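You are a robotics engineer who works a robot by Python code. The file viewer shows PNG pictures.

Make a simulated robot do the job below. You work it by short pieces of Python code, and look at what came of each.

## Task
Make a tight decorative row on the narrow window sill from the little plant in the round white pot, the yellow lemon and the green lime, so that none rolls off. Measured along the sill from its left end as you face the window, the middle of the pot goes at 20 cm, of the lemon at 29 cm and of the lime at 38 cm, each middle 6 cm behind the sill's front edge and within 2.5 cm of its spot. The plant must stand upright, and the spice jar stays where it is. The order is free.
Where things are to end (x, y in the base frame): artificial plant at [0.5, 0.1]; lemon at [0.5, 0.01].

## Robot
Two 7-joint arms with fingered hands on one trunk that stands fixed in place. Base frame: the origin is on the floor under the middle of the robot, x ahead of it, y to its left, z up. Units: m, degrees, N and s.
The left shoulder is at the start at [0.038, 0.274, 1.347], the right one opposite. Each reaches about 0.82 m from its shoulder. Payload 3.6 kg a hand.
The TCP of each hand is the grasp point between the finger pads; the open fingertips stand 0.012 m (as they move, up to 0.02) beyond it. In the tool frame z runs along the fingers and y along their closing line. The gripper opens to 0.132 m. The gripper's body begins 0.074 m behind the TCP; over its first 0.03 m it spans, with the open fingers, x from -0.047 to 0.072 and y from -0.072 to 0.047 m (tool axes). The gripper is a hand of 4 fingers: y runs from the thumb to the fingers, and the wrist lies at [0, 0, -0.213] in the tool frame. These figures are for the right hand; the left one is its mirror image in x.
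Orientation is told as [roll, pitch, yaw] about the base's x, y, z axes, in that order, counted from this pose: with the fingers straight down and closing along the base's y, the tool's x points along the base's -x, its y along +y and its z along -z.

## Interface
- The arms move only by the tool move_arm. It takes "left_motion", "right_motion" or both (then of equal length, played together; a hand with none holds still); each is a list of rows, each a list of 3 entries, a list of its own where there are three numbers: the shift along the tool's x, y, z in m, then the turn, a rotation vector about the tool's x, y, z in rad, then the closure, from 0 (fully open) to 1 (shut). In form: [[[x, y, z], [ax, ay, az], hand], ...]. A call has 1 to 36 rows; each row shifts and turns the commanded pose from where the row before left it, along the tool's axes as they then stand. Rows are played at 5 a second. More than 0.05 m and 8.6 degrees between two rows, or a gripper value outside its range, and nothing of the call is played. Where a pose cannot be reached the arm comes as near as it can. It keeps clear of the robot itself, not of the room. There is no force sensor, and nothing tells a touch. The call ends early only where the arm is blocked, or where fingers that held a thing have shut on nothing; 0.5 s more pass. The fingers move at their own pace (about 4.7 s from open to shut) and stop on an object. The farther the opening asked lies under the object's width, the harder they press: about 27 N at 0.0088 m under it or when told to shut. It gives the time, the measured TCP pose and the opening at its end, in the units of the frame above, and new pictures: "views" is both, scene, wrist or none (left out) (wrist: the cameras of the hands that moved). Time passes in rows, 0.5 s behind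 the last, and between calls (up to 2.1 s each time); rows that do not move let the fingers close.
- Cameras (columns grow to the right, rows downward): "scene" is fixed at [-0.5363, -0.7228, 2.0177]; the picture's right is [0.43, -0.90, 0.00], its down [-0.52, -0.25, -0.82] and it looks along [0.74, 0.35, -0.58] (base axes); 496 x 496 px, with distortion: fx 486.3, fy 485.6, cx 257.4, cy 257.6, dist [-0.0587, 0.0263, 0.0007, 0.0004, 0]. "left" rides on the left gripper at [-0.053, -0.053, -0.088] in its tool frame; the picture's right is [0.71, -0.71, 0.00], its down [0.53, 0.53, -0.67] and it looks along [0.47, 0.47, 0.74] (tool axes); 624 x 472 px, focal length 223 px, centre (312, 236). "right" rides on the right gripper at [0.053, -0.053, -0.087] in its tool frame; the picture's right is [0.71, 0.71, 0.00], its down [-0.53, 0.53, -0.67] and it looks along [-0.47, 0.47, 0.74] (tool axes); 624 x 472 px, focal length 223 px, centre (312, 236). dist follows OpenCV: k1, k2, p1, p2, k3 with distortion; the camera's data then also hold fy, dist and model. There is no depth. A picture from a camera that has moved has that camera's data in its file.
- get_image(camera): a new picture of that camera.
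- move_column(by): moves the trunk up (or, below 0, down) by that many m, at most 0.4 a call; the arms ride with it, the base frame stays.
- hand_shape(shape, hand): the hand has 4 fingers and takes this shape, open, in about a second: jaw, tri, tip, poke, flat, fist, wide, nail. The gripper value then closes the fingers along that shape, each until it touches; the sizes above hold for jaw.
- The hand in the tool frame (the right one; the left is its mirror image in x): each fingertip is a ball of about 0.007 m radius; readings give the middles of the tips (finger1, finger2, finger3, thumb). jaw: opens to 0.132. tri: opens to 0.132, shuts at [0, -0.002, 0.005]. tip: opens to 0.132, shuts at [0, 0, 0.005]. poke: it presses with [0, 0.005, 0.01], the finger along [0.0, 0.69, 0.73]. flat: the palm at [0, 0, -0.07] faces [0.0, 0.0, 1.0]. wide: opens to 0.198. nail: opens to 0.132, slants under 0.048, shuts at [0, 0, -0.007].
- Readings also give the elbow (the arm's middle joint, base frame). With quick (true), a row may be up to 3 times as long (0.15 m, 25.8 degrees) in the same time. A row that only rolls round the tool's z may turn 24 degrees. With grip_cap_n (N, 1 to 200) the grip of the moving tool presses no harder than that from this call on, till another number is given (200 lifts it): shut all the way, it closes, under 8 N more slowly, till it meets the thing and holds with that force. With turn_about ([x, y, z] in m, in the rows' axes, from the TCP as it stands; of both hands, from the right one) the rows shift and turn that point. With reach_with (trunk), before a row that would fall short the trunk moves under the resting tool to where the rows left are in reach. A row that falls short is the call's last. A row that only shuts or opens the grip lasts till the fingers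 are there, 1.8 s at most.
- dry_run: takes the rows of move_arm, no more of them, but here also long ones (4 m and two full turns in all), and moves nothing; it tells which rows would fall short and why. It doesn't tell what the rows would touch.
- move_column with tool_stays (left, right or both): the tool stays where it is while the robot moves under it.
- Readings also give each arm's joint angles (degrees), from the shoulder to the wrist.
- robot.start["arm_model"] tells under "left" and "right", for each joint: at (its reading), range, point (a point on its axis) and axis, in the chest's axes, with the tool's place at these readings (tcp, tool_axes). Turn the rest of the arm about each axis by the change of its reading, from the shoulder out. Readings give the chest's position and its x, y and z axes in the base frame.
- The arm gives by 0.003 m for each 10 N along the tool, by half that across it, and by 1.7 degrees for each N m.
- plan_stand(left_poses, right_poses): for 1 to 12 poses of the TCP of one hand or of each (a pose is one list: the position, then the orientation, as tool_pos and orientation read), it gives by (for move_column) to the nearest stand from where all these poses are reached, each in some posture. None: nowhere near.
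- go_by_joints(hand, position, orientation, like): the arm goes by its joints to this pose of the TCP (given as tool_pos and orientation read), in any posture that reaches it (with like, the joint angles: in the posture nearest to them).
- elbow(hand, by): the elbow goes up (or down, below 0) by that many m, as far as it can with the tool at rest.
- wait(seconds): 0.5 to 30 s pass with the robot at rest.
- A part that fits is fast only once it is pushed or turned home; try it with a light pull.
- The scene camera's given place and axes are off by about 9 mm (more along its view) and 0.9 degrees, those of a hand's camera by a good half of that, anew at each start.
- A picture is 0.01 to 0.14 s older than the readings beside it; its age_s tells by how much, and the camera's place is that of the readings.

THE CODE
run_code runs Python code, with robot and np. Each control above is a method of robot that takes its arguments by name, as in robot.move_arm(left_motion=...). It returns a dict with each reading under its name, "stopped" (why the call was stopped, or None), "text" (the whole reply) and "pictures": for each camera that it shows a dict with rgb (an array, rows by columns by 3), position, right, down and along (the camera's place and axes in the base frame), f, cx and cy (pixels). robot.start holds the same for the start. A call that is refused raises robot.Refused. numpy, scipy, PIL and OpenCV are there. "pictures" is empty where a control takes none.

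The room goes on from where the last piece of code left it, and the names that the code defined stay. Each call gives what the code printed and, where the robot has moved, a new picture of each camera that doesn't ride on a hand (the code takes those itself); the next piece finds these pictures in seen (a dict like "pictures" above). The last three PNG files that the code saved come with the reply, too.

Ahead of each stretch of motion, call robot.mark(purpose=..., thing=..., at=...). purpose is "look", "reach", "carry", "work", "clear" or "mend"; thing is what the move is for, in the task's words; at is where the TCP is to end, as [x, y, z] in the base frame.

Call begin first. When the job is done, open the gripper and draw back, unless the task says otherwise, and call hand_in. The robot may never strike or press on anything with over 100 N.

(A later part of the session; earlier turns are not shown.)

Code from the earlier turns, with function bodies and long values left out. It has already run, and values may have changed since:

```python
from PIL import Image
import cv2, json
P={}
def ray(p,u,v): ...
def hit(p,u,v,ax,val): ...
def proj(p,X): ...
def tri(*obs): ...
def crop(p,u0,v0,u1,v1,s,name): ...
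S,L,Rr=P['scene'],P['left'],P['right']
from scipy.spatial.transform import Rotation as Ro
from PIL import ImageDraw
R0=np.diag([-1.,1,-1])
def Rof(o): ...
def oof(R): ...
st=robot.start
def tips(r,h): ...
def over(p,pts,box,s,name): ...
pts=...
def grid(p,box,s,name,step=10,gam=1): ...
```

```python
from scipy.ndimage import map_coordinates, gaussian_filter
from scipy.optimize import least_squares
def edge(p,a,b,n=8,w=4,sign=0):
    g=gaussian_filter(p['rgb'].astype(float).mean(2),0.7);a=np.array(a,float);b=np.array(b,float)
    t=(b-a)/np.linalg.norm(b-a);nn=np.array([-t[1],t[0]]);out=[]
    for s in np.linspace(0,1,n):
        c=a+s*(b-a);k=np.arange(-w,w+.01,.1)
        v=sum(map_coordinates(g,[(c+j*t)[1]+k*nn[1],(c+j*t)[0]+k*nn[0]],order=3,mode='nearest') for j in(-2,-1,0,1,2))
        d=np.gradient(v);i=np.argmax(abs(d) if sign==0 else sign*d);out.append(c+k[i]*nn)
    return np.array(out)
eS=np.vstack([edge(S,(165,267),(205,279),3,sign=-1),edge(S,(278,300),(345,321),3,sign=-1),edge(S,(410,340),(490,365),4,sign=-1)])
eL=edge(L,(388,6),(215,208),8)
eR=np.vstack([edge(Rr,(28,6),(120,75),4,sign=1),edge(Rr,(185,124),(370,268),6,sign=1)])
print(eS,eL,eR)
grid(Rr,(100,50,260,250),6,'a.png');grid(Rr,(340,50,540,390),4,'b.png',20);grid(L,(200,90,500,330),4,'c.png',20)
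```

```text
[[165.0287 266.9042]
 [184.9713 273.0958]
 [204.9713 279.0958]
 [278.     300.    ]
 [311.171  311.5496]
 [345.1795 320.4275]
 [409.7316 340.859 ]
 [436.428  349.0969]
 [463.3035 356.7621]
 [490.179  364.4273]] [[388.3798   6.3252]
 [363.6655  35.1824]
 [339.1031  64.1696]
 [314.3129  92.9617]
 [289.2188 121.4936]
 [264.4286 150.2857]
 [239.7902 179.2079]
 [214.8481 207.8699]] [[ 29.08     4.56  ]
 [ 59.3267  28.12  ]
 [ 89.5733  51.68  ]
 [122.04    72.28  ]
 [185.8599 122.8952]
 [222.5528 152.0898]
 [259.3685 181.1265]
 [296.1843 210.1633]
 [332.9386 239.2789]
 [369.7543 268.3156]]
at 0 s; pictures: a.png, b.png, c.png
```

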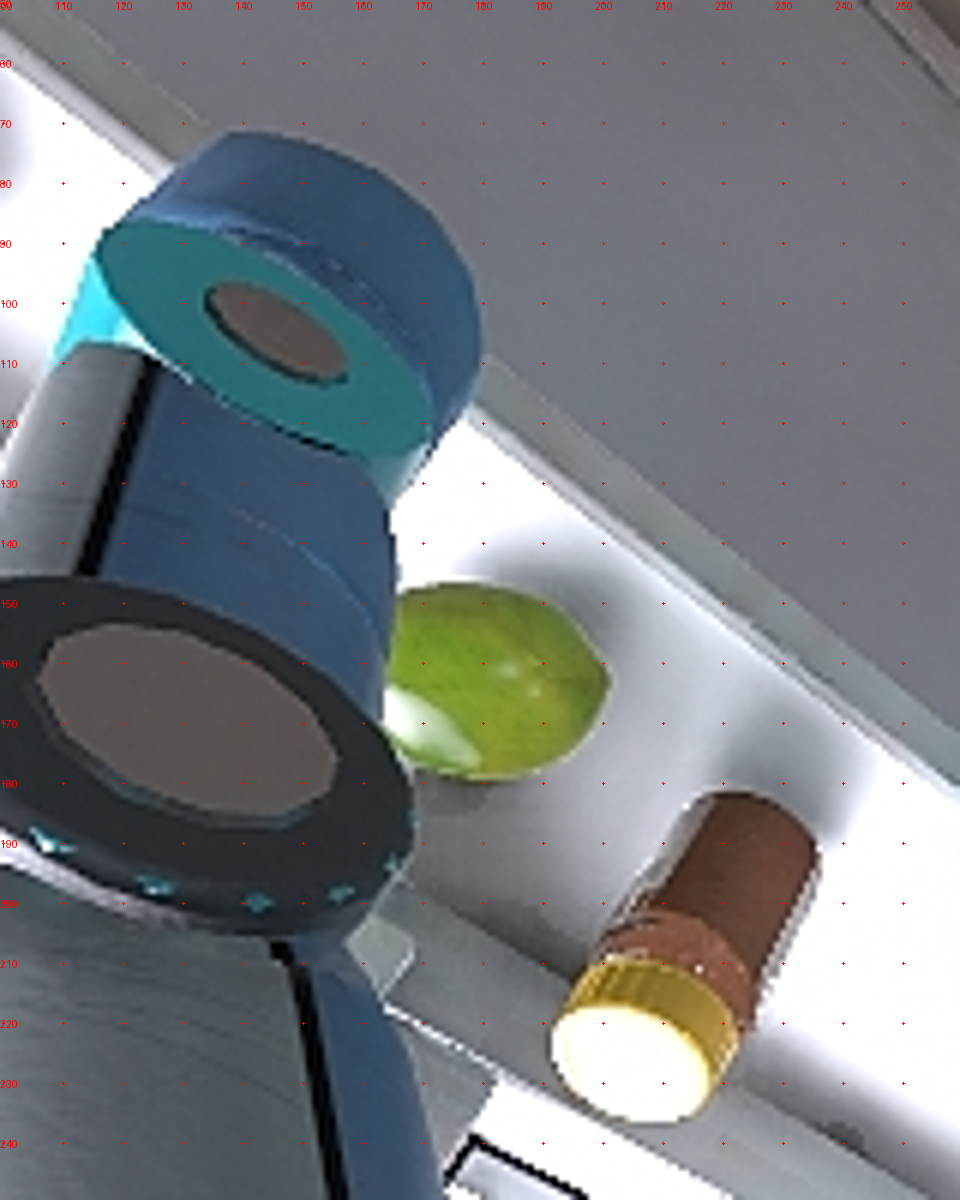

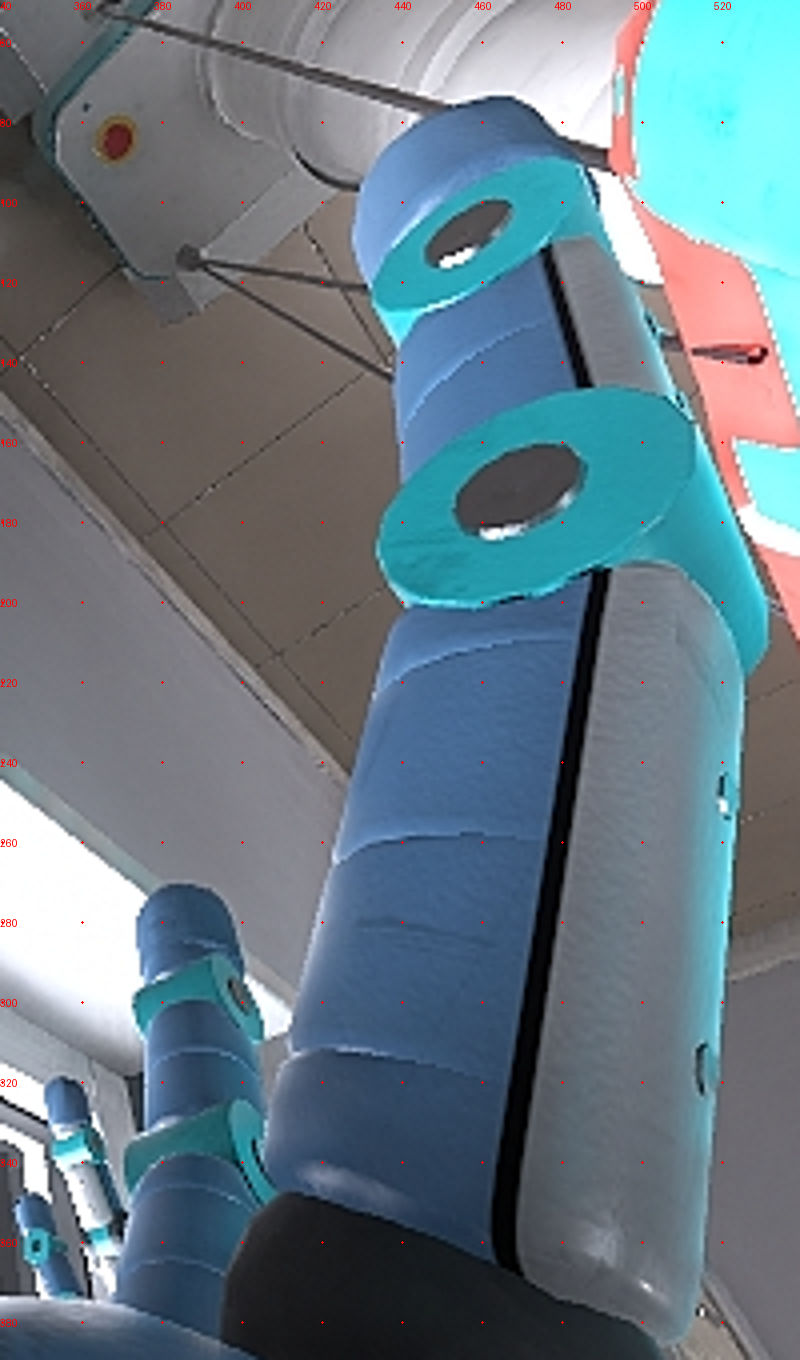

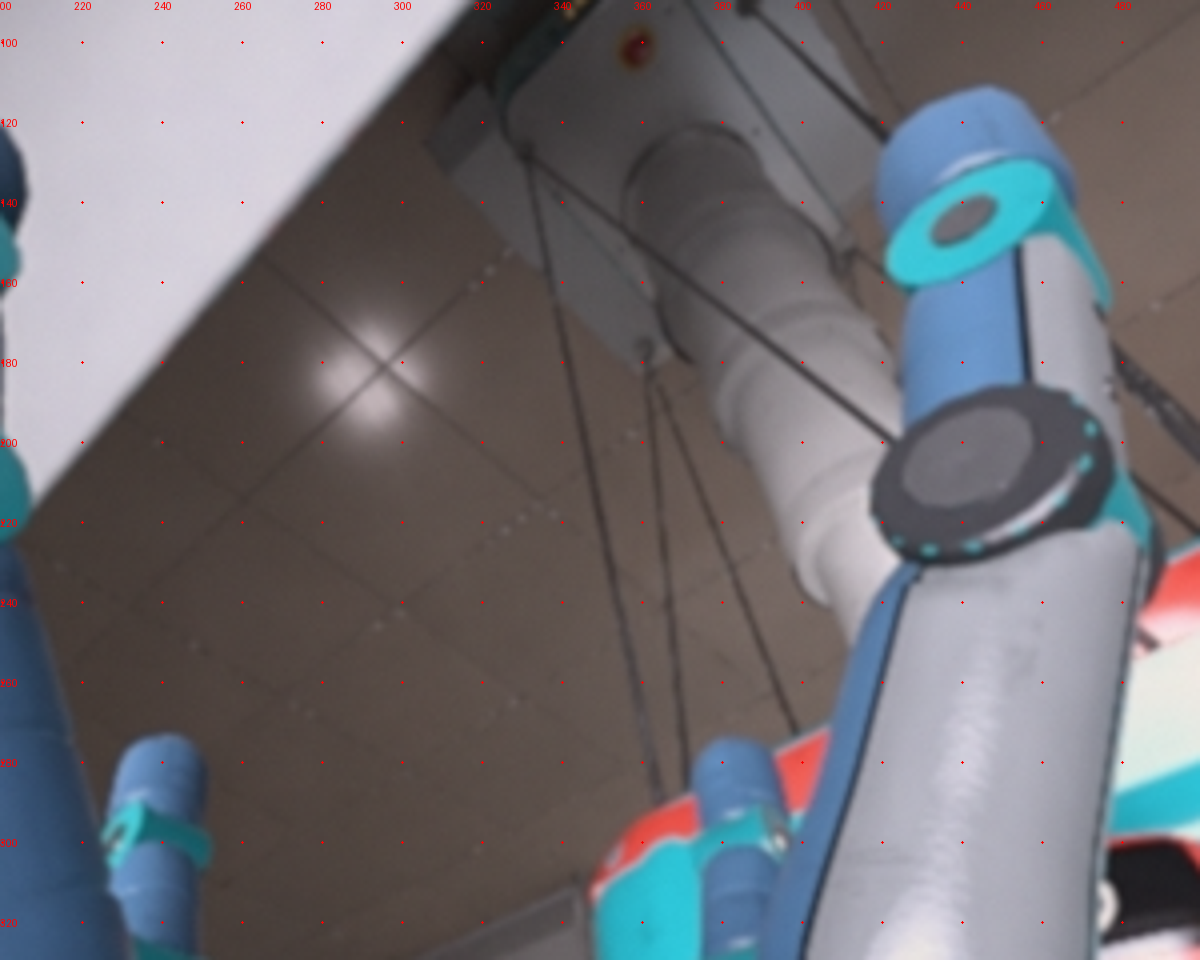

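```python
def fix(p,e):
    q=dict(p);M=np.stack([p['right'],p['down'],p['along']],1)
    q['position']=np.array(p['position'])+M@e[:3]
    M=M@Ro.from_rotvec(e[3:]).as_matrix();q['right'],q['down'],q['along']=M.T
    return q
tl,tr=tips(st,'left'),tips(st,'right')
views={'S':('scene',S),'L':('left',L),'R':('right',Rr)}
known=[('S',tl[1],(157.7,217.3),.7),('S',tl[2],(164.6,236.7),.7),('S',tl[3],(202.3,229),.7),('S',tr[1],(227.2,245.5),.7),
('L',tl[0],(181,129),4),('L',tl[1],(239.5,284),2),('L',tl[2],(384,285),2),('L',tl[3],(444,129),4),
('R',tr[0],(459,95),5),('R',tr[1],(386,282),2),('R',tr[2],(229.5,283),2),('R',tr[3],(148,94),5),('R',tl[3],(355.5,323),1.5),('R',tl[0],(347.5,351),1.5)]
free={'btn':[('L',358.5,101.5,.7),('R',368.5,85,.7)],'a1':[('L',331,128,1),('R',386.5,114,1)],'a2':[('L',386.5,90.5,1),('R',363,52,1)],
'lime':[('S',313.8,292.8,.7),('R',180,163,2)],'wc':[('L',99,182,1.5),('S',145.5,231,1)],'fc':[('L',79,173,1.5),('S',155.5,222.5,1)]}
lines=[('S',eS,1),('L',eL,1),('R',np.delete(eR,3,0),1.5)]
discs=[('L','left',0,(186,145),[0,-1,0]),('L','left',3,(440.5,144.5),[-1,0,0]),('L','left',1,(228.5,299),[-1,0,0]),('L','left',2,(394,299),[0,-1,0]),
('R','right',3,(145.5,104.7),[1,0,0]),('R','right',0,(456.5,107),[0,-1,0]),('R','right',1,(399,298),[1,0,0]),('R','right',2,(213.5,298.5),[0,-1,0])]
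def solve(verbose=True):
    global E,V,X3,xe,h
    names=list(free)
    x0=np.concatenate([np.zeros(18),[.44,1.09,0,.073,.008,-.008]]+[tri(*[(views[v][1],a,b) for v,a,b,_ in free[n]])[0] for n in names])
    def res(x,lab=None):
        E={'scene':x[:6],'left':x[6:12],'right':x[12:18]}
        V={k:fix(p,E[c]) for k,(c,p) in views.items()}
        r=[]
        def add(l,a):
            r.append(np.ravel(a))
            if lab is not None: lab.append((l,np.round(np.ravel(a),1)))
        add('ps',x[:6]/[.009,.009,.02,.016,.016,.016]);add('pl',x[6:12]/[.005,.005,.012,.009,.009,.009]);add('pr',x[12:18]/[.005,.005,.012,.009,.009,.009]);add('xe',[(x[18]-.44)/.004,x[20]/.01])
        for v,X,uv,s in known: add(v,(proj(V[v],X)[0]-uv)/s)
        for i,n in enumerate(names):
            for v,a,b,s in free[n]: add(n+v,(proj(V[v],x[24+3*i:27+3*i])[0]-[a,b])/s)
        for v,e,s in lines:
            n=np.cross(np.array([x[18],0,x[19]])-V[v]['position'],[x[20],1,0]);n/=np.linalg.norm(n)
            add('line'+v,[ray(V[v],*uv)[1]@n*V[v]['f']/s for uv in e])
        for v,hd,i,uv,t in discs:
            rad=np.round(np.array(st[hd+'_fingertips'][i])/.073)
            X=np.array(st[hd+'_tool_pos'])+Rof(st[hd+'_orientation'])@(rad*x[21]+np.array(t)*x[22]+[0,0,x[23]])
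            add('disc'+v,(proj(V[v],X)[0]-uv)/1.5)
        return np.concatenate(r)
    s=least_squares(res,x0,loss='soft_l1',x_scale=.01);x=s.x
    E={'scene':x[:6],'left':x[6:12],'right':x[12:18]};V={k:fix(p,E[c]) for k,(c,p) in views.items()}
    X3={n:x[24+3*i:27+3*i] for i,n in enumerate(names)};xe,h=x[18:20]
    sd=np.sqrt(np.diag(np.linalg.inv(s.jac.T@s.jac)))
    print(E,x[18:24],X3,'sd',sd[:24],sep='\n')
    lab=[];res(x,lab);print([(l,a) for l,a in lab if abs(a).max()>1.3])
solve()
```

```text
{'scene': array([-0.0003,  0.0057,  0.0271, -0.0167, -0.0182,  0.0031]), 'left': array([-0.0008, -0.0012, -0.0021, -0.0046,  0.0012, -0.0032]), 'right': array([-0.0001,  0.001 ,  0.0102, -0.0023,  0.0105,  0.0004])}
[ 0.439   1.0816 -0.0059  0.067   0.0065 -0.0119]
{'btn': array([ 0.1778, -0.0475,  0.2609]), 'a1': array([0.1832, 0.1076, 0.2668]), 'a2': array([ 0.1283, -0.1562,  0.2622]), 'lime': array([ 0.4918, -0.3839,  1.1028]), 'wc': array([0.5775, 0.2689, 1.0837]), 'fc': array([0.581 , 0.221 , 1.1286])}
sd
[0.0074 0.0077 0.0166 0.0061 0.0064 0.0042 0.0008 0.001  0.001  0.0053
 0.0061 0.0044 0.0006 0.0009 0.0009 0.0048 0.005  0.0038 0.0013 0.0028
 0.0044 0.0007 0.0004 0.001 ]
[('ps', array([-0. ,  0.6,  1.4, -1. , -1.1,  0.2])), ('R', array([1.3, 1.4]))]
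at 0 s; pictures: none, as the robot has not moved
```

```python
s=V['S'];r_=V['R']
print('lemon',hit(s,375.3,309.8,2,h+.029), 'tip',hit(s,390.5,317,2,h+.029),'stem',hit(r_,65,88,2,h+.029),hit(s,360.3,304,2,h+.029))
print('pot',hit(s,429.5,316,2,h+.028))
print('jar base',hit(s,290,289,2,h),hit(r_,224,191,2,h),'top',hit(r_,204.5,226.5,0,.5))
print('wall',hit(s,130,243,2,h),hit(s,124,242,2,h),hit(s,114,251,2,h))
print('back',hit(s,370,295,2,h),hit(r_,60,139,2,h),hit(r_,190,211,2,h))
print('sash corner',tri((s,317,273),(r_,168,209)))
for x in(.56,.55,.51,.5):print(x,hit(s,337,135,0,x),hit(s,331,154,0,x),hit(s,328,197,0,x),hit(s,337,261,0,x),hit(s,335,276.5,0,x))
grid(S,(400,270,460,340),16,'a.png',5);grid(S,(295,275,400,330),11,'b.png',5);grid(Rr,(0,0,200,260),5,'c.png',10)
```

```text
lemon [ 0.488  -0.5623  1.1106] tip [ 0.4773 -0.6063  1.1106] stem [ 0.4886 -0.5196  1.1106] [ 0.4937 -0.519   1.1106]
pot [ 0.5262 -0.6996  1.1096]
jar base [ 0.5036 -0.3072  1.0816] [ 0.5007 -0.3075  1.0816] top [ 0.5    -0.3079  1.1814]
wall [0.4973 0.2742 1.0816] [0.4935 0.2967 1.0816] [0.437  0.2932 1.0816]
back [ 0.5766 -0.5268  1.0816] [ 0.5953 -0.5281  1.0816] [ 0.5854 -0.3304  1.0816]
sash corner (array([ 0.5858, -0.3604,  1.1026]), [np.float64(0.0017813256110861759), np.float64(0.0017813256110861383)])
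0.56 [ 0.56   -0.3925  1.5494] [ 0.56   -0.3813  1.4982] [ 0.56   -0.3824  1.3776] [ 0.56   -0.4237  1.1826] [ 0.56   -0.4226  1.1267]
0.55 [ 0.55   -0.3955  1.5536] [ 0.55   -0.3844  1.5028] [ 0.55   -0.3854  1.3833] [ 0.55   -0.4264  1.1902] [ 0.55   -0.4253  1.1347]
0.51 [ 0.51   -0.4074  1.5702] [ 0.51   -0.3967  1.5213] [ 0.51   -0.3978  1.4063] [ 0.51   -0.4372  1.2204] [ 0.51   -0.4361  1.167 ]
0.5 [ 0.5    -0.4104  1.5744] [ 0.5    -0.3998  1.5259] [ 0.5    -0.4008  1.412 ] [ 0.5    -0.4399  1.2279] [ 0.5    -0.4388  1.1751]
at 0 s; pictures: a.png, b.png, c.png
```

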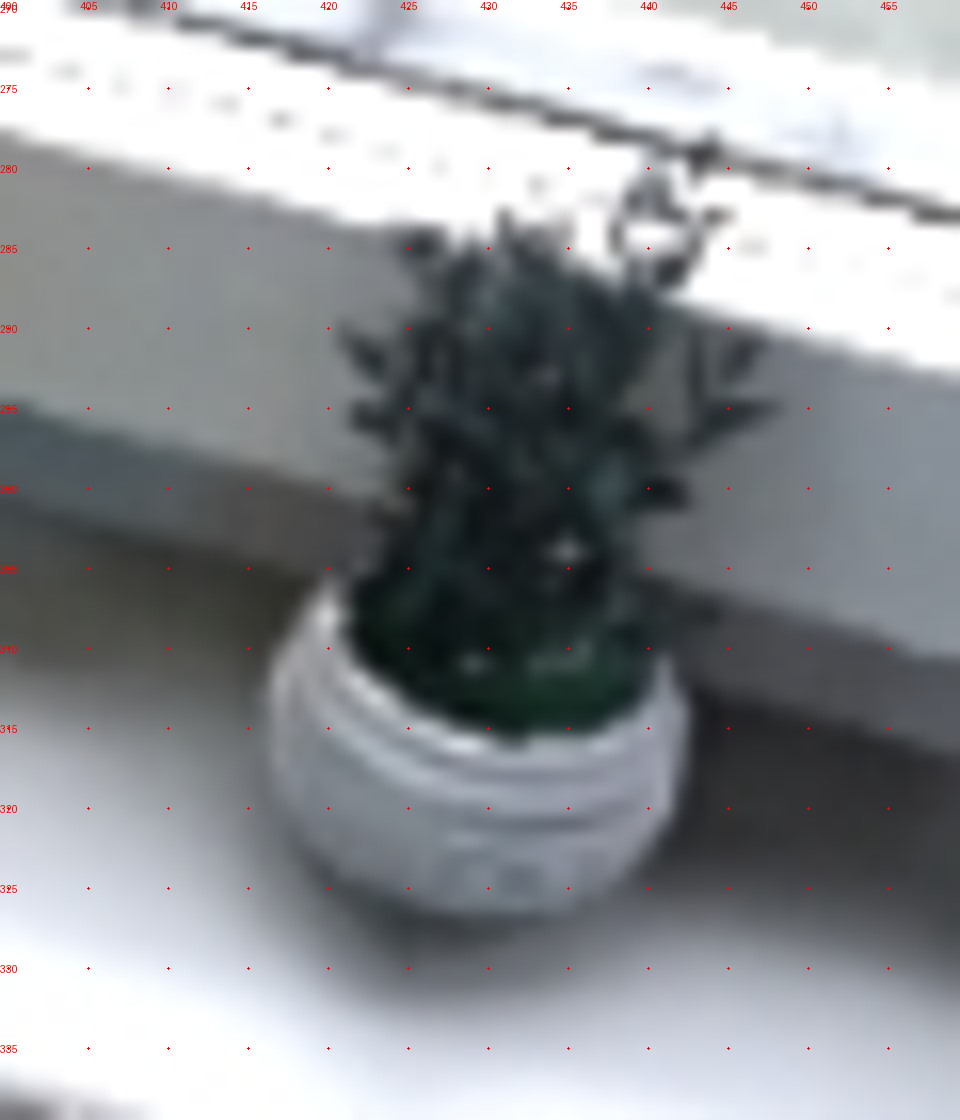

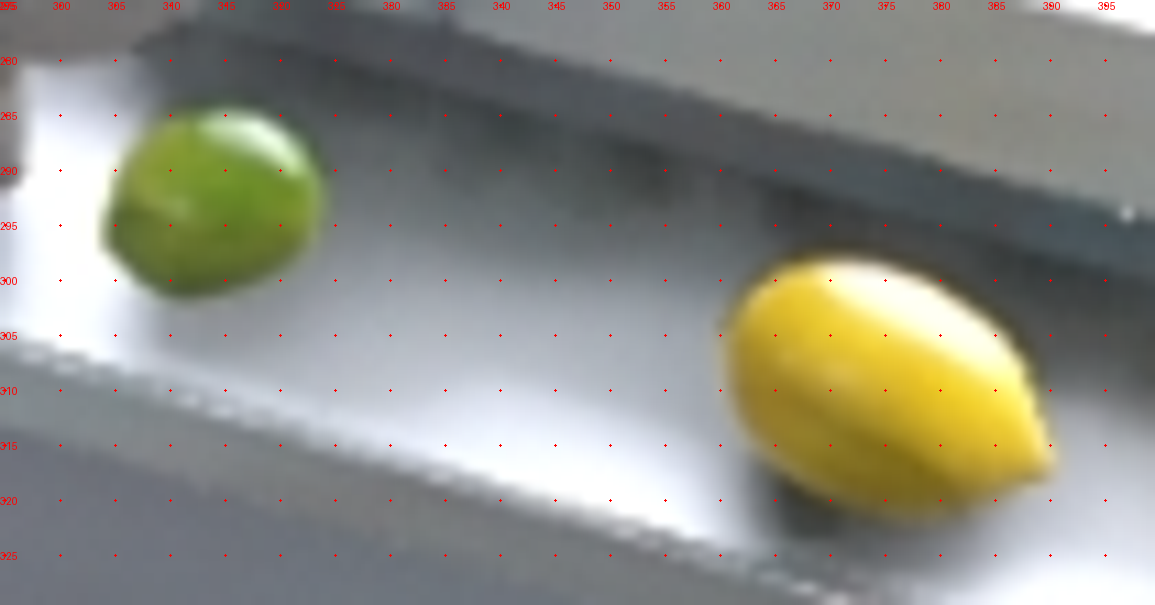

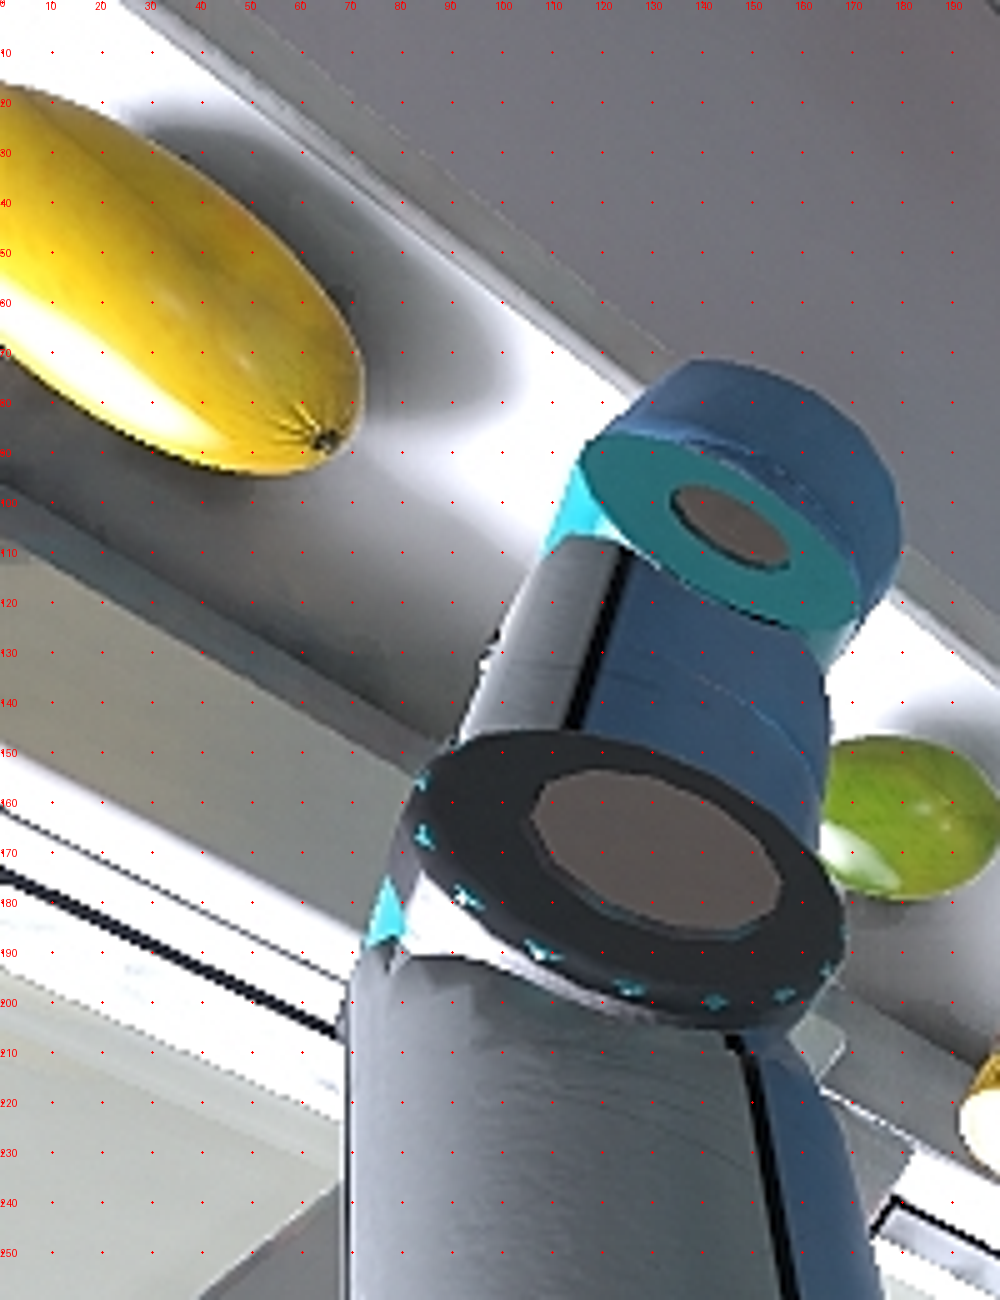

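```python
from scipy.spatial.transform import Slerp
from scipy.interpolate import PchipInterpolator
def Rz(a): return Ro.from_euler('z',a,degrees=True).as_matrix()
def Ry(a): return Ro.from_euler('y',a,degrees=True).as_matrix()
def ori(head,tilt,roll): return Rz(head)@Ry(-tilt)@Rz(roll)@R0
cmd={hd:[np.array(st[hd+'_tool_pos']),Rof(st[hd+'_orientation']),0.] for hd in('left','right')}
def path(start,wps,v=.04,w=7.,n=None,smooth=.03):
    W=[start]+list(wps);Ps=np.array([q[0] for q in W],float);Rs=Ro.from_matrix([q[1] for q in W]);G=[q[2] for q in W]
    d=np.maximum(np.linalg.norm(np.diff(Ps,axis=0),axis=1)/v,np.degrees((Rs[:-1].inv()*Rs[1:]).magnitude())/w)+1e-6
    T=np.r_[0,np.cumsum(d)];t=np.linspace(0,T[-1],401)
    q=Slerp(T,Rs)(np.clip(t,0,T[-1])).as_quat()
    for i in range(1,len(q)):
        if q[i]@q[i-1]<0:q[i]*=-1
    A=np.c_[np.stack([np.interp(t,T,Ps[:,k]) for k in range(3)],1),q,np.interp(t,T,G)]
    if len(W)>2 and smooth:
        B=np.vstack([2*A[0]-A[:0:-1],A,2*A[-1]-A[-2::-1]]);A=gaussian_filter(B,(smooth*400,0))[400:801]
    n=n or int(np.ceil(T[-1]))+2
    sp=np.minimum(1,np.minimum(np.arange(1,n+1),np.arange(n,0,-1))/3.);u=np.cumsum(sp)/sp.sum()*400
    out=[]
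    for x in u:
        a=np.array([np.interp(x,np.arange(401),A[:,k]) for k in range(8)]);out.append([a[:3],Ro.from_quat(a[3:7]).as_matrix(),float(np.clip(a[7],0,1))])
    return out
def rows(start,poses):
    p,R,_=start;o=[]
    for q,Q,g in poses:
        o.append([(R.T@(q-p)).tolist(),Ro.from_matrix(R.T@Q).as_rotvec().tolist(),g]);p,R=q,Q
    return o
def show(r,hd='right'):
    print('stopped',r['stopped'],'t',r['t']);
    for k in('tool_pos','orientation','finger_gap','fingertips','joint angles','elbow'):print(k,r[hd+'_'+k])
    print('cmd',cmd[hd][0],oof(cmd[hd][1]),'rot err',np.degrees(Ro.from_matrix(Rof(r[hd+'_orientation'])@cmd[hd][1].T).as_rotvec()),'chest',r['chest position'])
def go(right=None,left=None,**kw):
    global last
    a={}
    if right:a['right_motion']=rows(cmd['right'],right)
    if left:a['left_motion']=rows(cmd['left'],left)
    last=robot.move_arm(**a,**kw)
    if right:cmd['right']=list(right[-1])
    if left:cmd['left']=list(left[-1])
    show(last);return last
Rp=ori(-12,78,45);Rq=ori(20,78,45)
pre=[np.array([.415,-.677,1.165]),Rp,0];gp=[np.array([.526,-.70,1.147]),Rp,0]
seq=[pre,gp,[np.array([.39,-.62,1.2]),Rp,0],[np.array([.39,-.3,1.22]),ori(10,78,45),0],[np.array([.45,.05,1.2]),Rq,0],[np.array([.5,.1,1.147]),Rq,0]]
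print(robot.dry_run(right_motion=rows(cmd['right'],seq[:2])))
print(robot.dry_run(left_motion=rows(cmd['left'],[[np.array([.32,.30,1.33]),cmd['left'][1],0]]*6),right_motion=rows(cmd['right'],seq))['text'])
```

```text
{'stopped': None, 'text': 'every row is in reach\nright fingertips at the last pose, as now bent (base frame): [[0.507, -0.747, 1.097], [0.529, -0.648, 1.097], [0.549, -0.652, 1.197], [0.528, -0.753, 1.197]]', 'every row is in reach': '', 'right fingertips at the last pose, as now bent (base frame)': [[0.507, -0.747, 1.097], [0.529, -0.648, 1.097], [0.549, -0.652, 1.197], [0.528, -0.753, 1.197]], 'pictures': {}}
right hand would fall short: row 4, 5, 6 (row 4: joint 4, 5 at its end (1 is at the shoulder); short by 0.139 m and 9.0 degrees; another posture of the arm reaches the last pose; with reach_with the robot looks for a place from which the rows are in reach)
left fingertips at the last pose, as now bent (base frame): [[0.393, 0.3, 1.326], [0.32, 0.373, 1.326], [0.247, 0.3, 1.326], [0.32, 0.227, 1.326]]
right fingertips at the last pose, as now bent (base frame): [[0.511, 0.052, 1.098], [0.476, 0.147, 1.098], [0.496, 0.154, 1.197], [0.531, 0.058, 1.198]]
at 0 s; pictures: scene
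```

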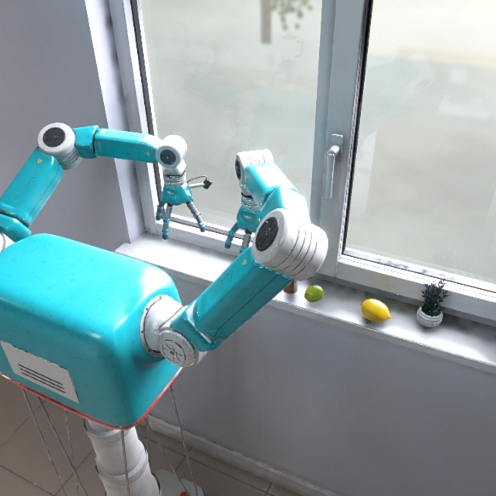

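```python
AM=st['arm_model'];CH=np.array(st['chest position']);CA=np.array(st['chest axes']).T
def fk(q,hd='right'):
    m=AM[hd];R=np.eye(3);t=np.zeros(3);pts=[]
    for i in range(7):
        p=np.array(m['point'][i]);pts.append(R@p+t)
        Q=Ro.from_rotvec(np.array(m['axis'][i])*np.radians(q[i]-m['at'][i])).as_matrix()
        t=t+R@(p-Q@p);R=R@Q
    return CH+CA@(R@np.array(m['tcp'])+t),CA@R@np.array(m['tool_axes']).T,CH+np.array(pts)@CA.T
lim=np.array(AM['right']['range'])
def ik(p,R,q0,reg=.0003):
    def f(q):
        a,B,_=fk(q);return np.r_[(a-p)*5,Ro.from_matrix(B@R.T).as_rotvec(),(q-q0)*reg]
    s=least_squares(f,np.clip(q0,lim[:,0]+1,lim[:,1]-1),bounds=(lim[:,0],lim[:,1]));return s.x,np.linalg.norm(s.fun[:6])
def sim(start,seq,q):
    for w_ in seq:
        for p,R,_ in path(start,[w_],v=.06,w=12): q,e=ik(p,R,q)
        start=w_;print(w_[0],q.round(),round(e,3),'elbow',fk(q)[2][3].round(2))
    return q
def W(p,hd,t,r,g=0):return [np.array(p,float),ori(hd,t,r),g]
for roll in(45,135):
    seq=[W([.415,-.677,1.165],-12,78,roll),W([.526,-.70,1.147],-12,78,roll),W([.50,-.67,1.24],-5,78,roll),W([.46,-.45,1.28],20,78,roll),W([.46,-.25,1.28],35,78,roll),W([.48,0,1.22],40,78,roll),W([.5,.1,1.147],40,78,roll),W([.41,.025,1.18],40,78,roll)]
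    sim(cmd['right'],seq,np.array(st['right_joint angles']))
    print(robot.dry_run(left_motion=rows(cmd['left'],[[np.array([.32,.30,1.33]),cmd['left'][1],0]]*len(seq)),right_motion=rows(cmd['right'],seq))['text'])
```

```text
[ 0.415 -0.677  1.165] [ -28.   61.   29.  103. -121.   17.   53.] 0.0 elbow [-0.07 -0.56  1.2 ]
[ 0.526 -0.7    1.147] [  -1.   67.    7.   80. -115.   13.   46.] 0.0 elbow [ 0.05 -0.57  1.2 ]
[ 0.5  -0.67  1.24] [-13.  78.  19.  91. -97.  18.  40.] 0.0 elbow [ 0.01 -0.59  1.26]
[ 0.46 -0.45  1.28] [-21.  79.  28. 121. -95.  23.  45.] 0.0 elbow [-0.01 -0.59  1.27]
[ 0.46 -0.25  1.28] [  16.   67.   -3.  137. -125.   40.   72.] 0.0 elbow [ 0.11 -0.57  1.21]
[0.48 0.   1.22] [  28.    7.  -26.  124. -164.   65.   55.] 0.017 elbow [ 0.2  -0.29  1.05]
[0.5   0.1   1.147] [  15.  -23.  -19.  102. -164.   48.   17.] 0.098 elbow [ 0.11 -0.15  1.05]
[0.41  0.025 1.18 ] [  -3.  -23.  -24.  130. -164.   64.   13.] 0.091 elbow [ 0.03 -0.15  1.03]
right hand would fall short: row 6, 7, 8 (row 6: joint 5 at its end (1 is at the shoulder); short by 0.016 m and 0.0 degrees; another posture of the arm reaches the last pose; with reach_with the robot looks for a place from which the rows are in reach)
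left fingertips at the last pose, as now bent (base frame): [[0.393, 0.3, 1.326], [0.32, 0.373, 1.326], [0.247, 0.3, 1.326], [0.32, 0.227, 1.326]]
right fingertips at the last pose, as now bent (base frame): [[0.437, -0.016, 1.13], [0.372, 0.062, 1.131], [0.388, 0.075, 1.23], [0.454, -0.003, 1.231]]
[ 0.415 -0.677  1.165] [ 127.  139. -147.  105. -164.    3.   23.] 0.139 elbow [-0.07 -0.57  1.32]
[ 0.526 -0.7    1.147] [  -1.   78.   -7.   80. -164.    4.   18.] 0.0 elbow [ 0.05 -0.59  1.25]
[ 0.5  -0.67  1.24] [ -23.   94.   10.   90. -156.   -1.   26.] 0.0 elbow [ 0.01 -0.6   1.34]
[ 0.46 -0.45  1.28] [ -54.   97.   44.  119. -156.   -0.   27.] 0.0 elbow [-0.01 -0.59  1.38]
[ 0.46 -0.25  1.28] [  26.   90.  -25.  137. -149.   23.   17.] 0.0 elbow [ 0.1  -0.59  1.33]
[0.48 0.   1.22] [  28.    7.  -26.  124. -164.   65.  -35.] 0.017 elbow [ 0.2  -0.29  1.06]
[0.5   0.1   1.147] [  15.  -23.  -19.  102. -164.   48.  -73.] 0.098 elbow [ 0.11 -0.15  1.05]
[0.41  0.025 1.18 ] [  -3.  -23.  -24.  130. -164.   64.  -77.] 0.091 elbow [ 0.03 -0.15  1.03]
right hand would fall short: row 6, 7, 8 (row 6: joint 5 at its end (1 is at the shoulder); short by 0.012 m and 0.0 degrees; another posture of the arm reaches the last pose; with reach_with the robot looks for a place from which the rows are in reach)
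left fingertips at the last pose, as now bent (base frame): [[0.393, 0.3, 1.326], [0.32, 0.373, 1.326], [0.247, 0.3, 1.326], [0.32, 0.227, 1.326]]
right fingertips at the last pose, as now bent (base frame): [[0.453, -0.003, 1.23], [0.437, -0.016, 1.131], [0.372, 0.062, 1.131], [0.387, 0.076, 1.231]]
at 0 s; pictures: scene
```

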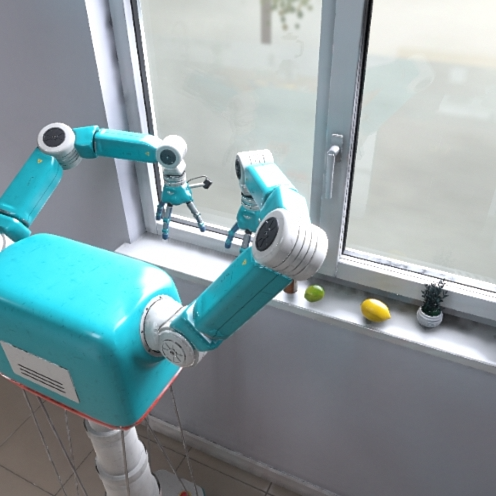

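```python
def ik_e(p,R,ez,q0):
    def f(q):
        a,B,pt=fk(q);return np.r_[(a-p)*5,Ro.from_matrix(B@R.T).as_rotvec(),(pt[3,2]-ez)]
    s=least_squares(f,q0);return s.x,np.linalg.norm(s.fun)
for hd,t in[(20,78),(40,78),(55,78),(40,65),(55,65),(20,65)]:
    for ez in(1.15,1.22,1.3,1.38):
        w_=W([.5,.1,1.147],hd,t,45);q,e=ik_e(w_[0],w_[1],ez,np.array([60,10,-40,90,-170,40,60.]))
        print(hd,t,ez,q.round(),round(e,3),fk(q)[2][3].round(2))
```

```text
20 78 1.15 [  56.    9.  -68.  100. -198.   76.  120.] 0.0 [ 0.3  -0.26  1.15]
20 78 1.22 [  71.   13.  -81.  100. -190.   80.  137.] 0.0 [ 0.33 -0.26  1.22]
20 78 1.3 [  87.   13.  -96.  100. -179.   82.  155.] 0.0 [ 0.35 -0.24  1.3 ]
20 78 1.38 [ 104.    9. -111.  100. -168.   80.  176.] 0.0 [ 0.34 -0.19  1.38]
40 78 1.15 [  53.   19.  -64.  105. -187.   51.  109.] 0.0 [ 0.29 -0.32  1.15]
40 78 1.22 [  67.   24.  -78.  105. -189.   53.  131.] 0.0 [ 0.33 -0.32  1.22]
40 78 1.3 [  83.   25.  -95.  105. -190.   56.  153.] 0.0 [ 0.35 -0.3   1.3 ]
40 78 1.38 [ 100.   20. -113.  105. -189.   60.  176.] 0.0 [ 0.35 -0.25  1.38]
55 78 1.15 [  51.   23.  -58.  102. -166.   32.   88.] 0.0 [ 0.29 -0.34  1.15]
55 78 1.22 [  65.   29.  -75.  102. -183.   30.  121.] 0.0 [ 0.32 -0.35  1.22]
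55 78 1.3 [  81.   31.  -94.  102. -200.   34.  155.] 0.0 [ 0.35 -0.34  1.3 ]
55 78 1.38 [  99.   26. -114.  102. -210.   42.  185.] 0.0 [ 0.35 -0.29  1.38]
40 65 1.15 [  54.   14.  -55.  104. -168.   62.   92.] 0.0 [ 0.3  -0.29  1.15]
40 65 1.22 [  67.   22.  -69.  104. -166.   58.  111.] 0.0 [ 0.33 -0.31  1.22]
40 65 1.3 [  82.   26.  -85.  105. -166.   54.  132.] 0.0 [ 0.35 -0.31  1.3 ]
40 65 1.38 [  98.   25. -102.  104. -168.   50.  154.] 0.0 [ 0.35 -0.28  1.38]
55 65 1.15 [  52.   18.  -50.  101. -148.   50.   70.] 0.0 [ 0.29 -0.32  1.15]
55 65 1.22 [  65.   27.  -66.  102. -150.   41.   91.] 0.0 [ 0.33 -0.34  1.22]
55 65 1.3 [  80.   31.  -84.  102. -160.   33.  118.] 0.0 [ 0.35 -0.34  1.3 ]
55 65 1.38 [  97.   30. -104.  102. -177.   29.  153.] 0.0 [ 0.35 -0.31  1.38]
20 65 1.15 [  56.    5.  -59.  100. -184.   82.  107.] 0.0 [ 0.29 -0.24  1.15]
20 65 1.22 [  70.   12.  -72.  100. -174.   82.  125.] 0.0 [ 0.33 -0.25  1.22]
20 65 1.3 [  85.   15.  -86.  100. -164.   78.  143.] 0.0 [ 0.35 -0.25  1.3 ]
20 65 1.38 [ 101.   14. -101.  100. -156.   72.  161.] 0.0 [ 0.35 -0.22  1.38]
at 0 s; pictures: none, as the robot has not moved
```

```python
LP=[np.array([.32,.30,1.33]),cmd['left'][1],0]
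for T_,H in((75,65),(78,68),(72,60)):
    roll=45
    seq=[W([.415,-.677,1.175],-12,T_,roll),W([.526,-.70,1.147],-12,T_,roll),W([.50,-.67,1.24],0,T_,roll),W([.45,-.45,1.27],25,T_,roll),W([.45,-.25,1.27],45,T_,roll),W([.48,0,1.22],H-3,T_,roll),W([.5,.1,1.147],H,T_,roll),W([.45,.0,1.19],H,T_,roll),
     W([.42,-.2,1.27],30,45,15),W([.46,-.55,1.24],0,12,-45),W([.488,-.562,1.115],0,12,-45),W([.45,-.5,1.23],0,12,-45),W([.41,-.3,1.24],0,12,0),W([.5,.01,1.115],90,12,-45),W([.45,-.03,1.24],60,12,-15),W([.42,-.37,1.24],0,15,45),W([.492,-.384,1.115],0,15,45),W([.4,-.3,1.2],0,15,45),W([.5,-.08,1.115],0,15,45)]
    sim(cmd['right'],seq,np.array(st['right_joint angles']))
    print(robot.dry_run(left_motion=rows(cmd['left'],[LP]*len(seq)),right_motion=rows(cmd['right'],seq))['text'])
```

```text
[ 0.415 -0.677  1.175] [ -25.   59.   34.  104. -117.   27.   47.] 0.0 elbow [-0.06 -0.55  1.18]
[ 0.526 -0.7    1.147] [   1.   61.   14.   81. -115.   24.   38.] 0.0 elbow [ 0.05 -0.56  1.17]
[ 0.5  -0.67  1.24] [ -4.  69.  26.  87. -91.  36.  23.] 0.0 elbow [ 0.03 -0.58  1.22]
[ 0.45 -0.45  1.27] [-13.  68.  30. 119. -87.  40.  31.] 0.0 elbow [-0.   -0.58  1.21]
[ 0.45 -0.25  1.27] [  14.   67.   -0.  131. -100.   40.   47.] 0.0 elbow [ 0.1  -0.57  1.21]
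[0.48 0.   1.22] [  43.   32.  -35.  116. -125.   45.   51.] 0.0 elbow [ 0.26 -0.41  1.14]
[0.5   0.1   1.147] [  45.   18.  -45.   97. -130.   35.   43.] 0.0 elbow [ 0.27 -0.33  1.12]
[0.45 0.   1.19] [  38.   34.  -37.  120. -125.   42.   48.] 0.0 elbow [ 0.24 -0.42  1.13]
[ 0.42 -0.2   1.27] [  48.   48.  -10.  138. -115.  103.  114.] 0.0 elbow [ 0.26 -0.48  1.21]
[ 0.46 -0.55  1.24] [  42.   71.   -1.   85. -110.  115.  142.] 0.0 elbow [ 0.18 -0.56  1.28]
[ 0.488 -0.562  1.115] [  32.   64.   -5.   80. -117.  100.  137.] 0.0 elbow [ 0.17 -0.55  1.23]
[ 0.45 -0.5   1.23] [  39.   70.   -2.   96. -106.  115.  153.] 0.0 elbow [ 0.18 -0.56  1.27]
[ 0.41 -0.3   1.24] [ 58.  63. -24. 120. -93. 115. 151.] 0.0 elbow [ 0.24 -0.52  1.3 ]
[0.5   0.01  1.115] [  74.   16.  -50.   72. -107.   95.  108.] 0.0 elbow [ 0.34 -0.27  1.26]
[ 0.45 -0.03  1.24] [  80.   25.  -42.   93. -100.  108.  122.] 0.0 elbow [ 0.35 -0.31  1.31]
[ 0.42 -0.37  1.24] [ 49.  74. -18. 118. -94. 108.  93.] 0.0 elbow [ 0.19 -0.55  1.31]
[ 0.492 -0.384  1.115] [  42.   65.  -29.  104. -111.   94.   82.] 0.0 elbow [ 0.2  -0.54  1.25]
[ 0.4 -0.3  1.2] [ 51.  65. -25. 127. -99. 109. 108.] 0.0 elbow [ 0.22 -0.53  1.28]
[ 0.5   -0.08   1.115] [  68.   27.  -51.   94. -122.  103.  114.] 0.0 elbow [ 0.33 -0.34  1.24]
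every row is in reach
left fingertips at the last pose, as now bent (base frame): [[0.393, 0.3, 1.326], [0.32, 0.373, 1.326], [0.247, 0.3, 1.326], [0.32, 0.227, 1.326]]
right fingertips at the last pose, as now bent (base frame): [[0.45, -0.13, 1.098], [0.45, -0.028, 1.098], [0.549, -0.028, 1.125], [0.549, -0.13, 1.125]]
[ 0.415 -0.677  1.175] [ -27.   60.   32.  104. -119.   20.   50.] 0.0 elbow [-0.07 -0.56  1.19]
[ 0.526 -0.7    1.147] [  -1.   64.   10.   80. -113.   16.   41.] 0.0 elbow [ 0.05 -0.57  1.19]
[ 0.5  -0.67  1.24] [ -7.  70.  24.  87. -85.  29.  19.] 0.0 elbow [ 0.02 -0.58  1.22]
[ 0.45 -0.45  1.27] [-17.  70.  29. 119. -82.  32.  27.] 0.0 elbow [-0.01 -0.58  1.23]
[ 0.45 -0.25  1.27] [  12.   70.   -2.  132. -100.   32.   47.] 0.0 elbow [ 0.09 -0.57  1.22]
[0.48 0.   1.22] [  43.   35.  -37.  115. -119.   38.   45.] 0.0 elbow [ 0.26 -0.42  1.15]
[0.5   0.1   1.147] [  46.   20.  -47.   95. -121.   29.   35.] 0.0 elbow [ 0.27 -0.33  1.13]
[0.45 0.   1.19] [  38.   37.  -39.  118. -118.   35.   41.] 0.0 elbow [ 0.24 -0.43  1.14]
[ 0.42 -0.2   1.27] [  48.   50.  -12.  138. -114.  101.  115.] 0.0 elbow [ 0.25 -0.48  1.22]
[ 0.46 -0.55  1.24] [  42.   71.   -1.   85. -110.  115.  142.] 0.0 elbow [ 0.18 -0.56  1.28]
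[ 0.488 -0.562  1.115] [  32.   64.   -5.   80. -117.  100.  137.] 0.0 elbow [ 0.17 -0.55  1.23]
[ 0.45 -0.5   1.23] [  39.   70.   -2.   96. -106.  115.  153.] 0.0 elbow [ 0.18 -0.56  1.27]
[ 0.41 -0.3   1.24] [ 58.  63. -24. 120. -93. 115. 151.] 0.0 elbow [ 0.24 -0.52  1.3 ]
[0.5   0.01  1.115] [  74.   16.  -50.   72. -107.   95.  108.] 0.0 elbow [ 0.34 -0.27  1.26]
[ 0.45 -0.03  1.24] [  80.   25.  -42.   93. -100.  108.  122.] 0.0 elbow [ 0.35 -0.31  1.31]
[ 0.42 -0.37  1.24] [ 49.  74. -18. 118. -94. 108.  93.] 0.0 elbow [ 0.19 -0.55  1.31]
[ 0.492 -0.384  1.115] [  42.   65.  -29.  104. -111.   94.   82.] 0.0 elbow [ 0.2  -0.54  1.25]
[ 0.4 -0.3  1.2] [ 51.  65. -25. 127. -99. 109. 108.] 0.0 elbow [ 0.22 -0.53  1.28]
[ 0.5   -0.08   1.115] [  68.   27.  -51.   94. -122.  103.  114.] 0.0 elbow [ 0.33 -0.34  1.24]
every row is in reach
left fingertips at the last pose, as now bent (base frame): [[0.393, 0.3, 1.326], [0.32, 0.373, 1.326], [0.247, 0.3, 1.326], [0.32, 0.227, 1.326]]
right fingertips at the last pose, as now bent (base frame): [[0.451, -0.13, 1.098], [0.451, -0.028, 1.098], [0.549, -0.028, 1.125], [0.55, -0.13, 1.125]]
[ 0.415 -0.677  1.175] [ -23.   58.   35.  104. -117.   33.   47.] 0.0 elbow [-0.05 -0.55  1.18]
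[ 0.526 -0.7    1.147] [   3.   60.   16.   81. -116.   29.   38.] 0.0 elbow [ 0.06 -0.56  1.17]
[ 0.5  -0.67  1.24] [ -2.  68.  27.  87. -94.  42.  25.] 0.0 elbow [ 0.04 -0.58  1.21]
[ 0.45 -0.45  1.27] [-10.  67.  30. 119. -89.  46.  33.] 0.0 elbow [ 0.01 -0.58  1.21]
[ 0.45 -0.25  1.27] [  16.   66.    1.  131. -100.   46.   48.] 0.0 elbow [ 0.11 -0.56  1.21]
[0.48 0.   1.22] [  43.   30.  -34.  119. -134.   53.   59.] 0.0 elbow [ 0.26 -0.39  1.14]
[0.5   0.1   1.147] [  45.   16.  -44.   99. -142.   42.   53.] 0.0 elbow [ 0.27 -0.31  1.12]
[0.45 0.   1.19] [  38.   32.  -37.  123. -135.   50.   57.] 0.0 elbow [ 0.24 -0.41  1.12]
[ 0.42 -0.2   1.27] [  47.   45.   -9.  138. -116.  106.  112.] 0.0 elbow [ 0.26 -0.47  1.2 ]
[ 0.46 -0.55  1.24] [  42.   71.   -1.   85. -110.  115.  142.] 0.0 elbow [ 0.18 -0.56  1.28]
[ 0.488 -0.562  1.115] [  32.   64.   -5.   80. -117.  100.  137.] 0.0 elbow [ 0.17 -0.55  1.23]
[ 0.45 -0.5   1.23] [  39.   70.   -2.   96. -106.  115.  153.] 0.0 elbow [ 0.18 -0.56  1.27]
[ 0.41 -0.3   1.24] [ 58.  63. -24. 120. -93. 115. 151.] 0.0 elbow [ 0.24 -0.52  1.3 ]
[0.5   0.01  1.115] [  74.   16.  -50.   72. -107.   95.  108.] 0.0 elbow [ 0.34 -0.27  1.26]
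[ 0.45 -0.03  1.24] [  80.   25.  -42.   93. -100.  108.  122.] 0.0 elbow [ 0.35 -0.31  1.31]
[ 0.42 -0.37  1.24] [ 49.  74. -18. 118. -94. 108.  93.] 0.0 elbow [ 0.19 -0.55  1.31]
[ 0.492 -0.384  1.115] [  42.   65.  -29.  104. -111.   94.   82.] 0.0 elbow [ 0.2  -0.54  1.25]
[ 0.4 -0.3  1.2] [ 51.  65. -25. 127. -99. 109. 108.] 0.0 elbow [ 0.22 -0.53  1.28]
[ 0.5   -0.08   1.115] [  68.   27.  -51.   94. -122.  103.  114.] 0.0 elbow [ 0.33 -0.34  1.24]
every row is in reach
left fingertips at the last pose, as now bent (base frame): [[0.393, 0.3, 1.326], [0.32, 0.373, 1.326], [0.247, 0.3, 1.326], [0.32, 0.227, 1.326]]
right fingertips at the last pose, as now bent (base frame): [[0.451, -0.13, 1.098], [0.451, -0.028, 1.098], [0.549, -0.028, 1.125], [0.55, -0.13, 1.125]]
at 0 s; pictures: scene
```

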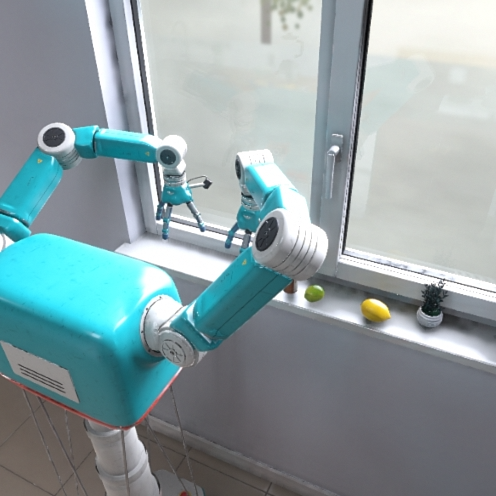

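```python
pre=W([.415,-.677,1.178],-12,75,45)
pr=path(cmd['right'],[pre]);pl=path(cmd['left'],[LP],n=len(pr))
d=robot.dry_run(left_motion=rows(cmd['left'],pl),right_motion=rows(cmd['right'],pr));print(len(pr),d['text'])
def snap(r,key,name=None):
    p=r['pictures']['right'];views[key]=('right',p);V[key]=fix(p,E['right'])
    grid(p,(0,0,624,472),2,name or 'a.png',50)
if 'every row is in reach' in d['text']:
    robot.mark(purpose='reach',thing='little plant in the round white pot',at=[.526,-.70,1.147])
    r=go(pr,pl,views='wrist');snap(r,'R1')
```

```text
14 every row is in reach
left fingertips at the last pose, as now bent (base frame): [[0.394, 0.3, 1.326], [0.321, 0.373, 1.326], [0.248, 0.3, 1.326], [0.321, 0.227, 1.326]]
right fingertips at the last pose, as now bent (base frame): [[0.394, -0.724, 1.129], [0.415, -0.624, 1.129], [0.441, -0.63, 1.227], [0.419, -0.73, 1.228]]
stopped None t 3.9
tool_pos [0.4119, -0.6756, 1.1803]
orientation [-69.1, -43.3, 63.3]
finger_gap 0.1321
fingertips [[0.0717, 0.0001, 0.0046], [0.0001, 0.0715, 0.0052], [-0.0719, 0.0003, 0.0057], [0.0001, -0.0734, 0.0053]]
joint angles [-20.5, 52.7, 37.9, 105.5, -116.8, 35.1, 41.3]
elbow [-0.0492, -0.5374, 1.1527]
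cmd [ 0.415 -0.677  1.178] [-69.2464 -43.0795  63.4892] rot err [ 0.2449 -0.0033 -0.089 ] chest [0.0011, -0.0008, 1.3164]
at 4 s; pictures: scene, a.png
```

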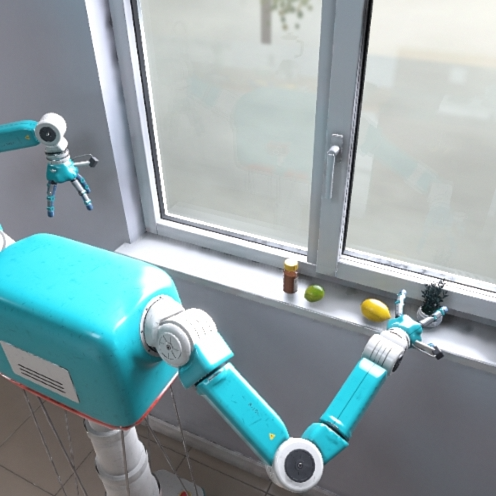

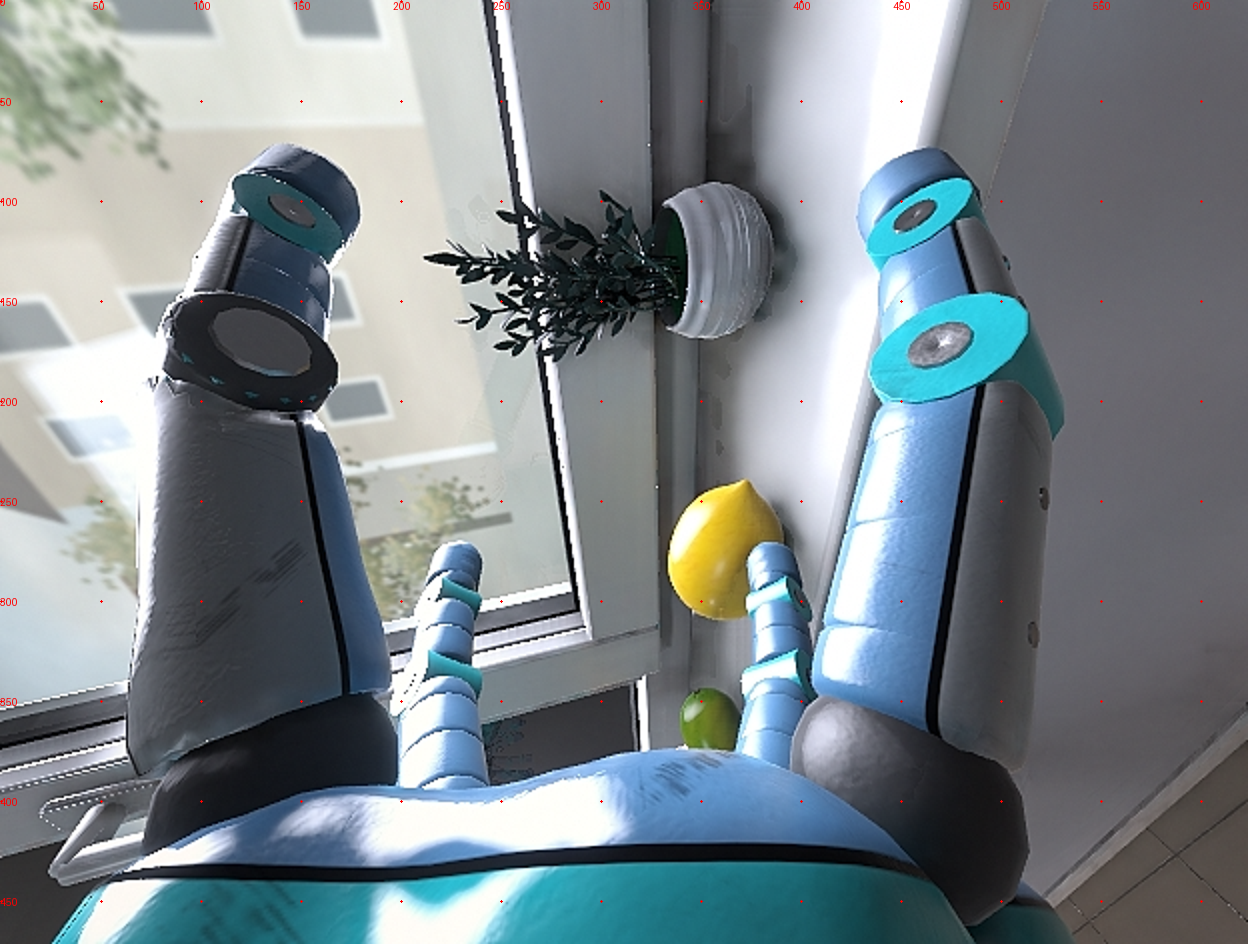

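```python
r1=last
g=robot.get_image(camera='right');print({k:v for k,v in g.items() if k!='pictures'});print(g['pictures']['right']['position'],r1['pictures']['right']['position'])
snap(g,'R1');S1=robot.get_image(camera='scene')['pictures']['scene']
print(proj(V['S'],tips(r1,'right')),proj(V['S'],tips(r1,'left')))
grid(views['R1'][1],(200,70,490,390),4,'a.png',10);grid(S1,(270,245,460,365),6,'b.png',10);grid(S1,(30,140,170,260),7,'c.png',10)
```

```text
{'stopped': None, 'text': 'taken', 'taken': ''}
[ 0.312  -0.7306  1.2035] [ 0.312  -0.7306  1.2035]
[[430.9418 346.8329]
 [392.7422 328.8316]
 [403.6321 293.7365]
 [444.6682 310.729 ]] [[ 87.4661 190.388 ]
 [ 50.9522 196.7427]
 [ 50.9103 213.4299]
 [ 89.3312 206.5381]]
at 4 s; pictures: a.png, b.png, c.png
```

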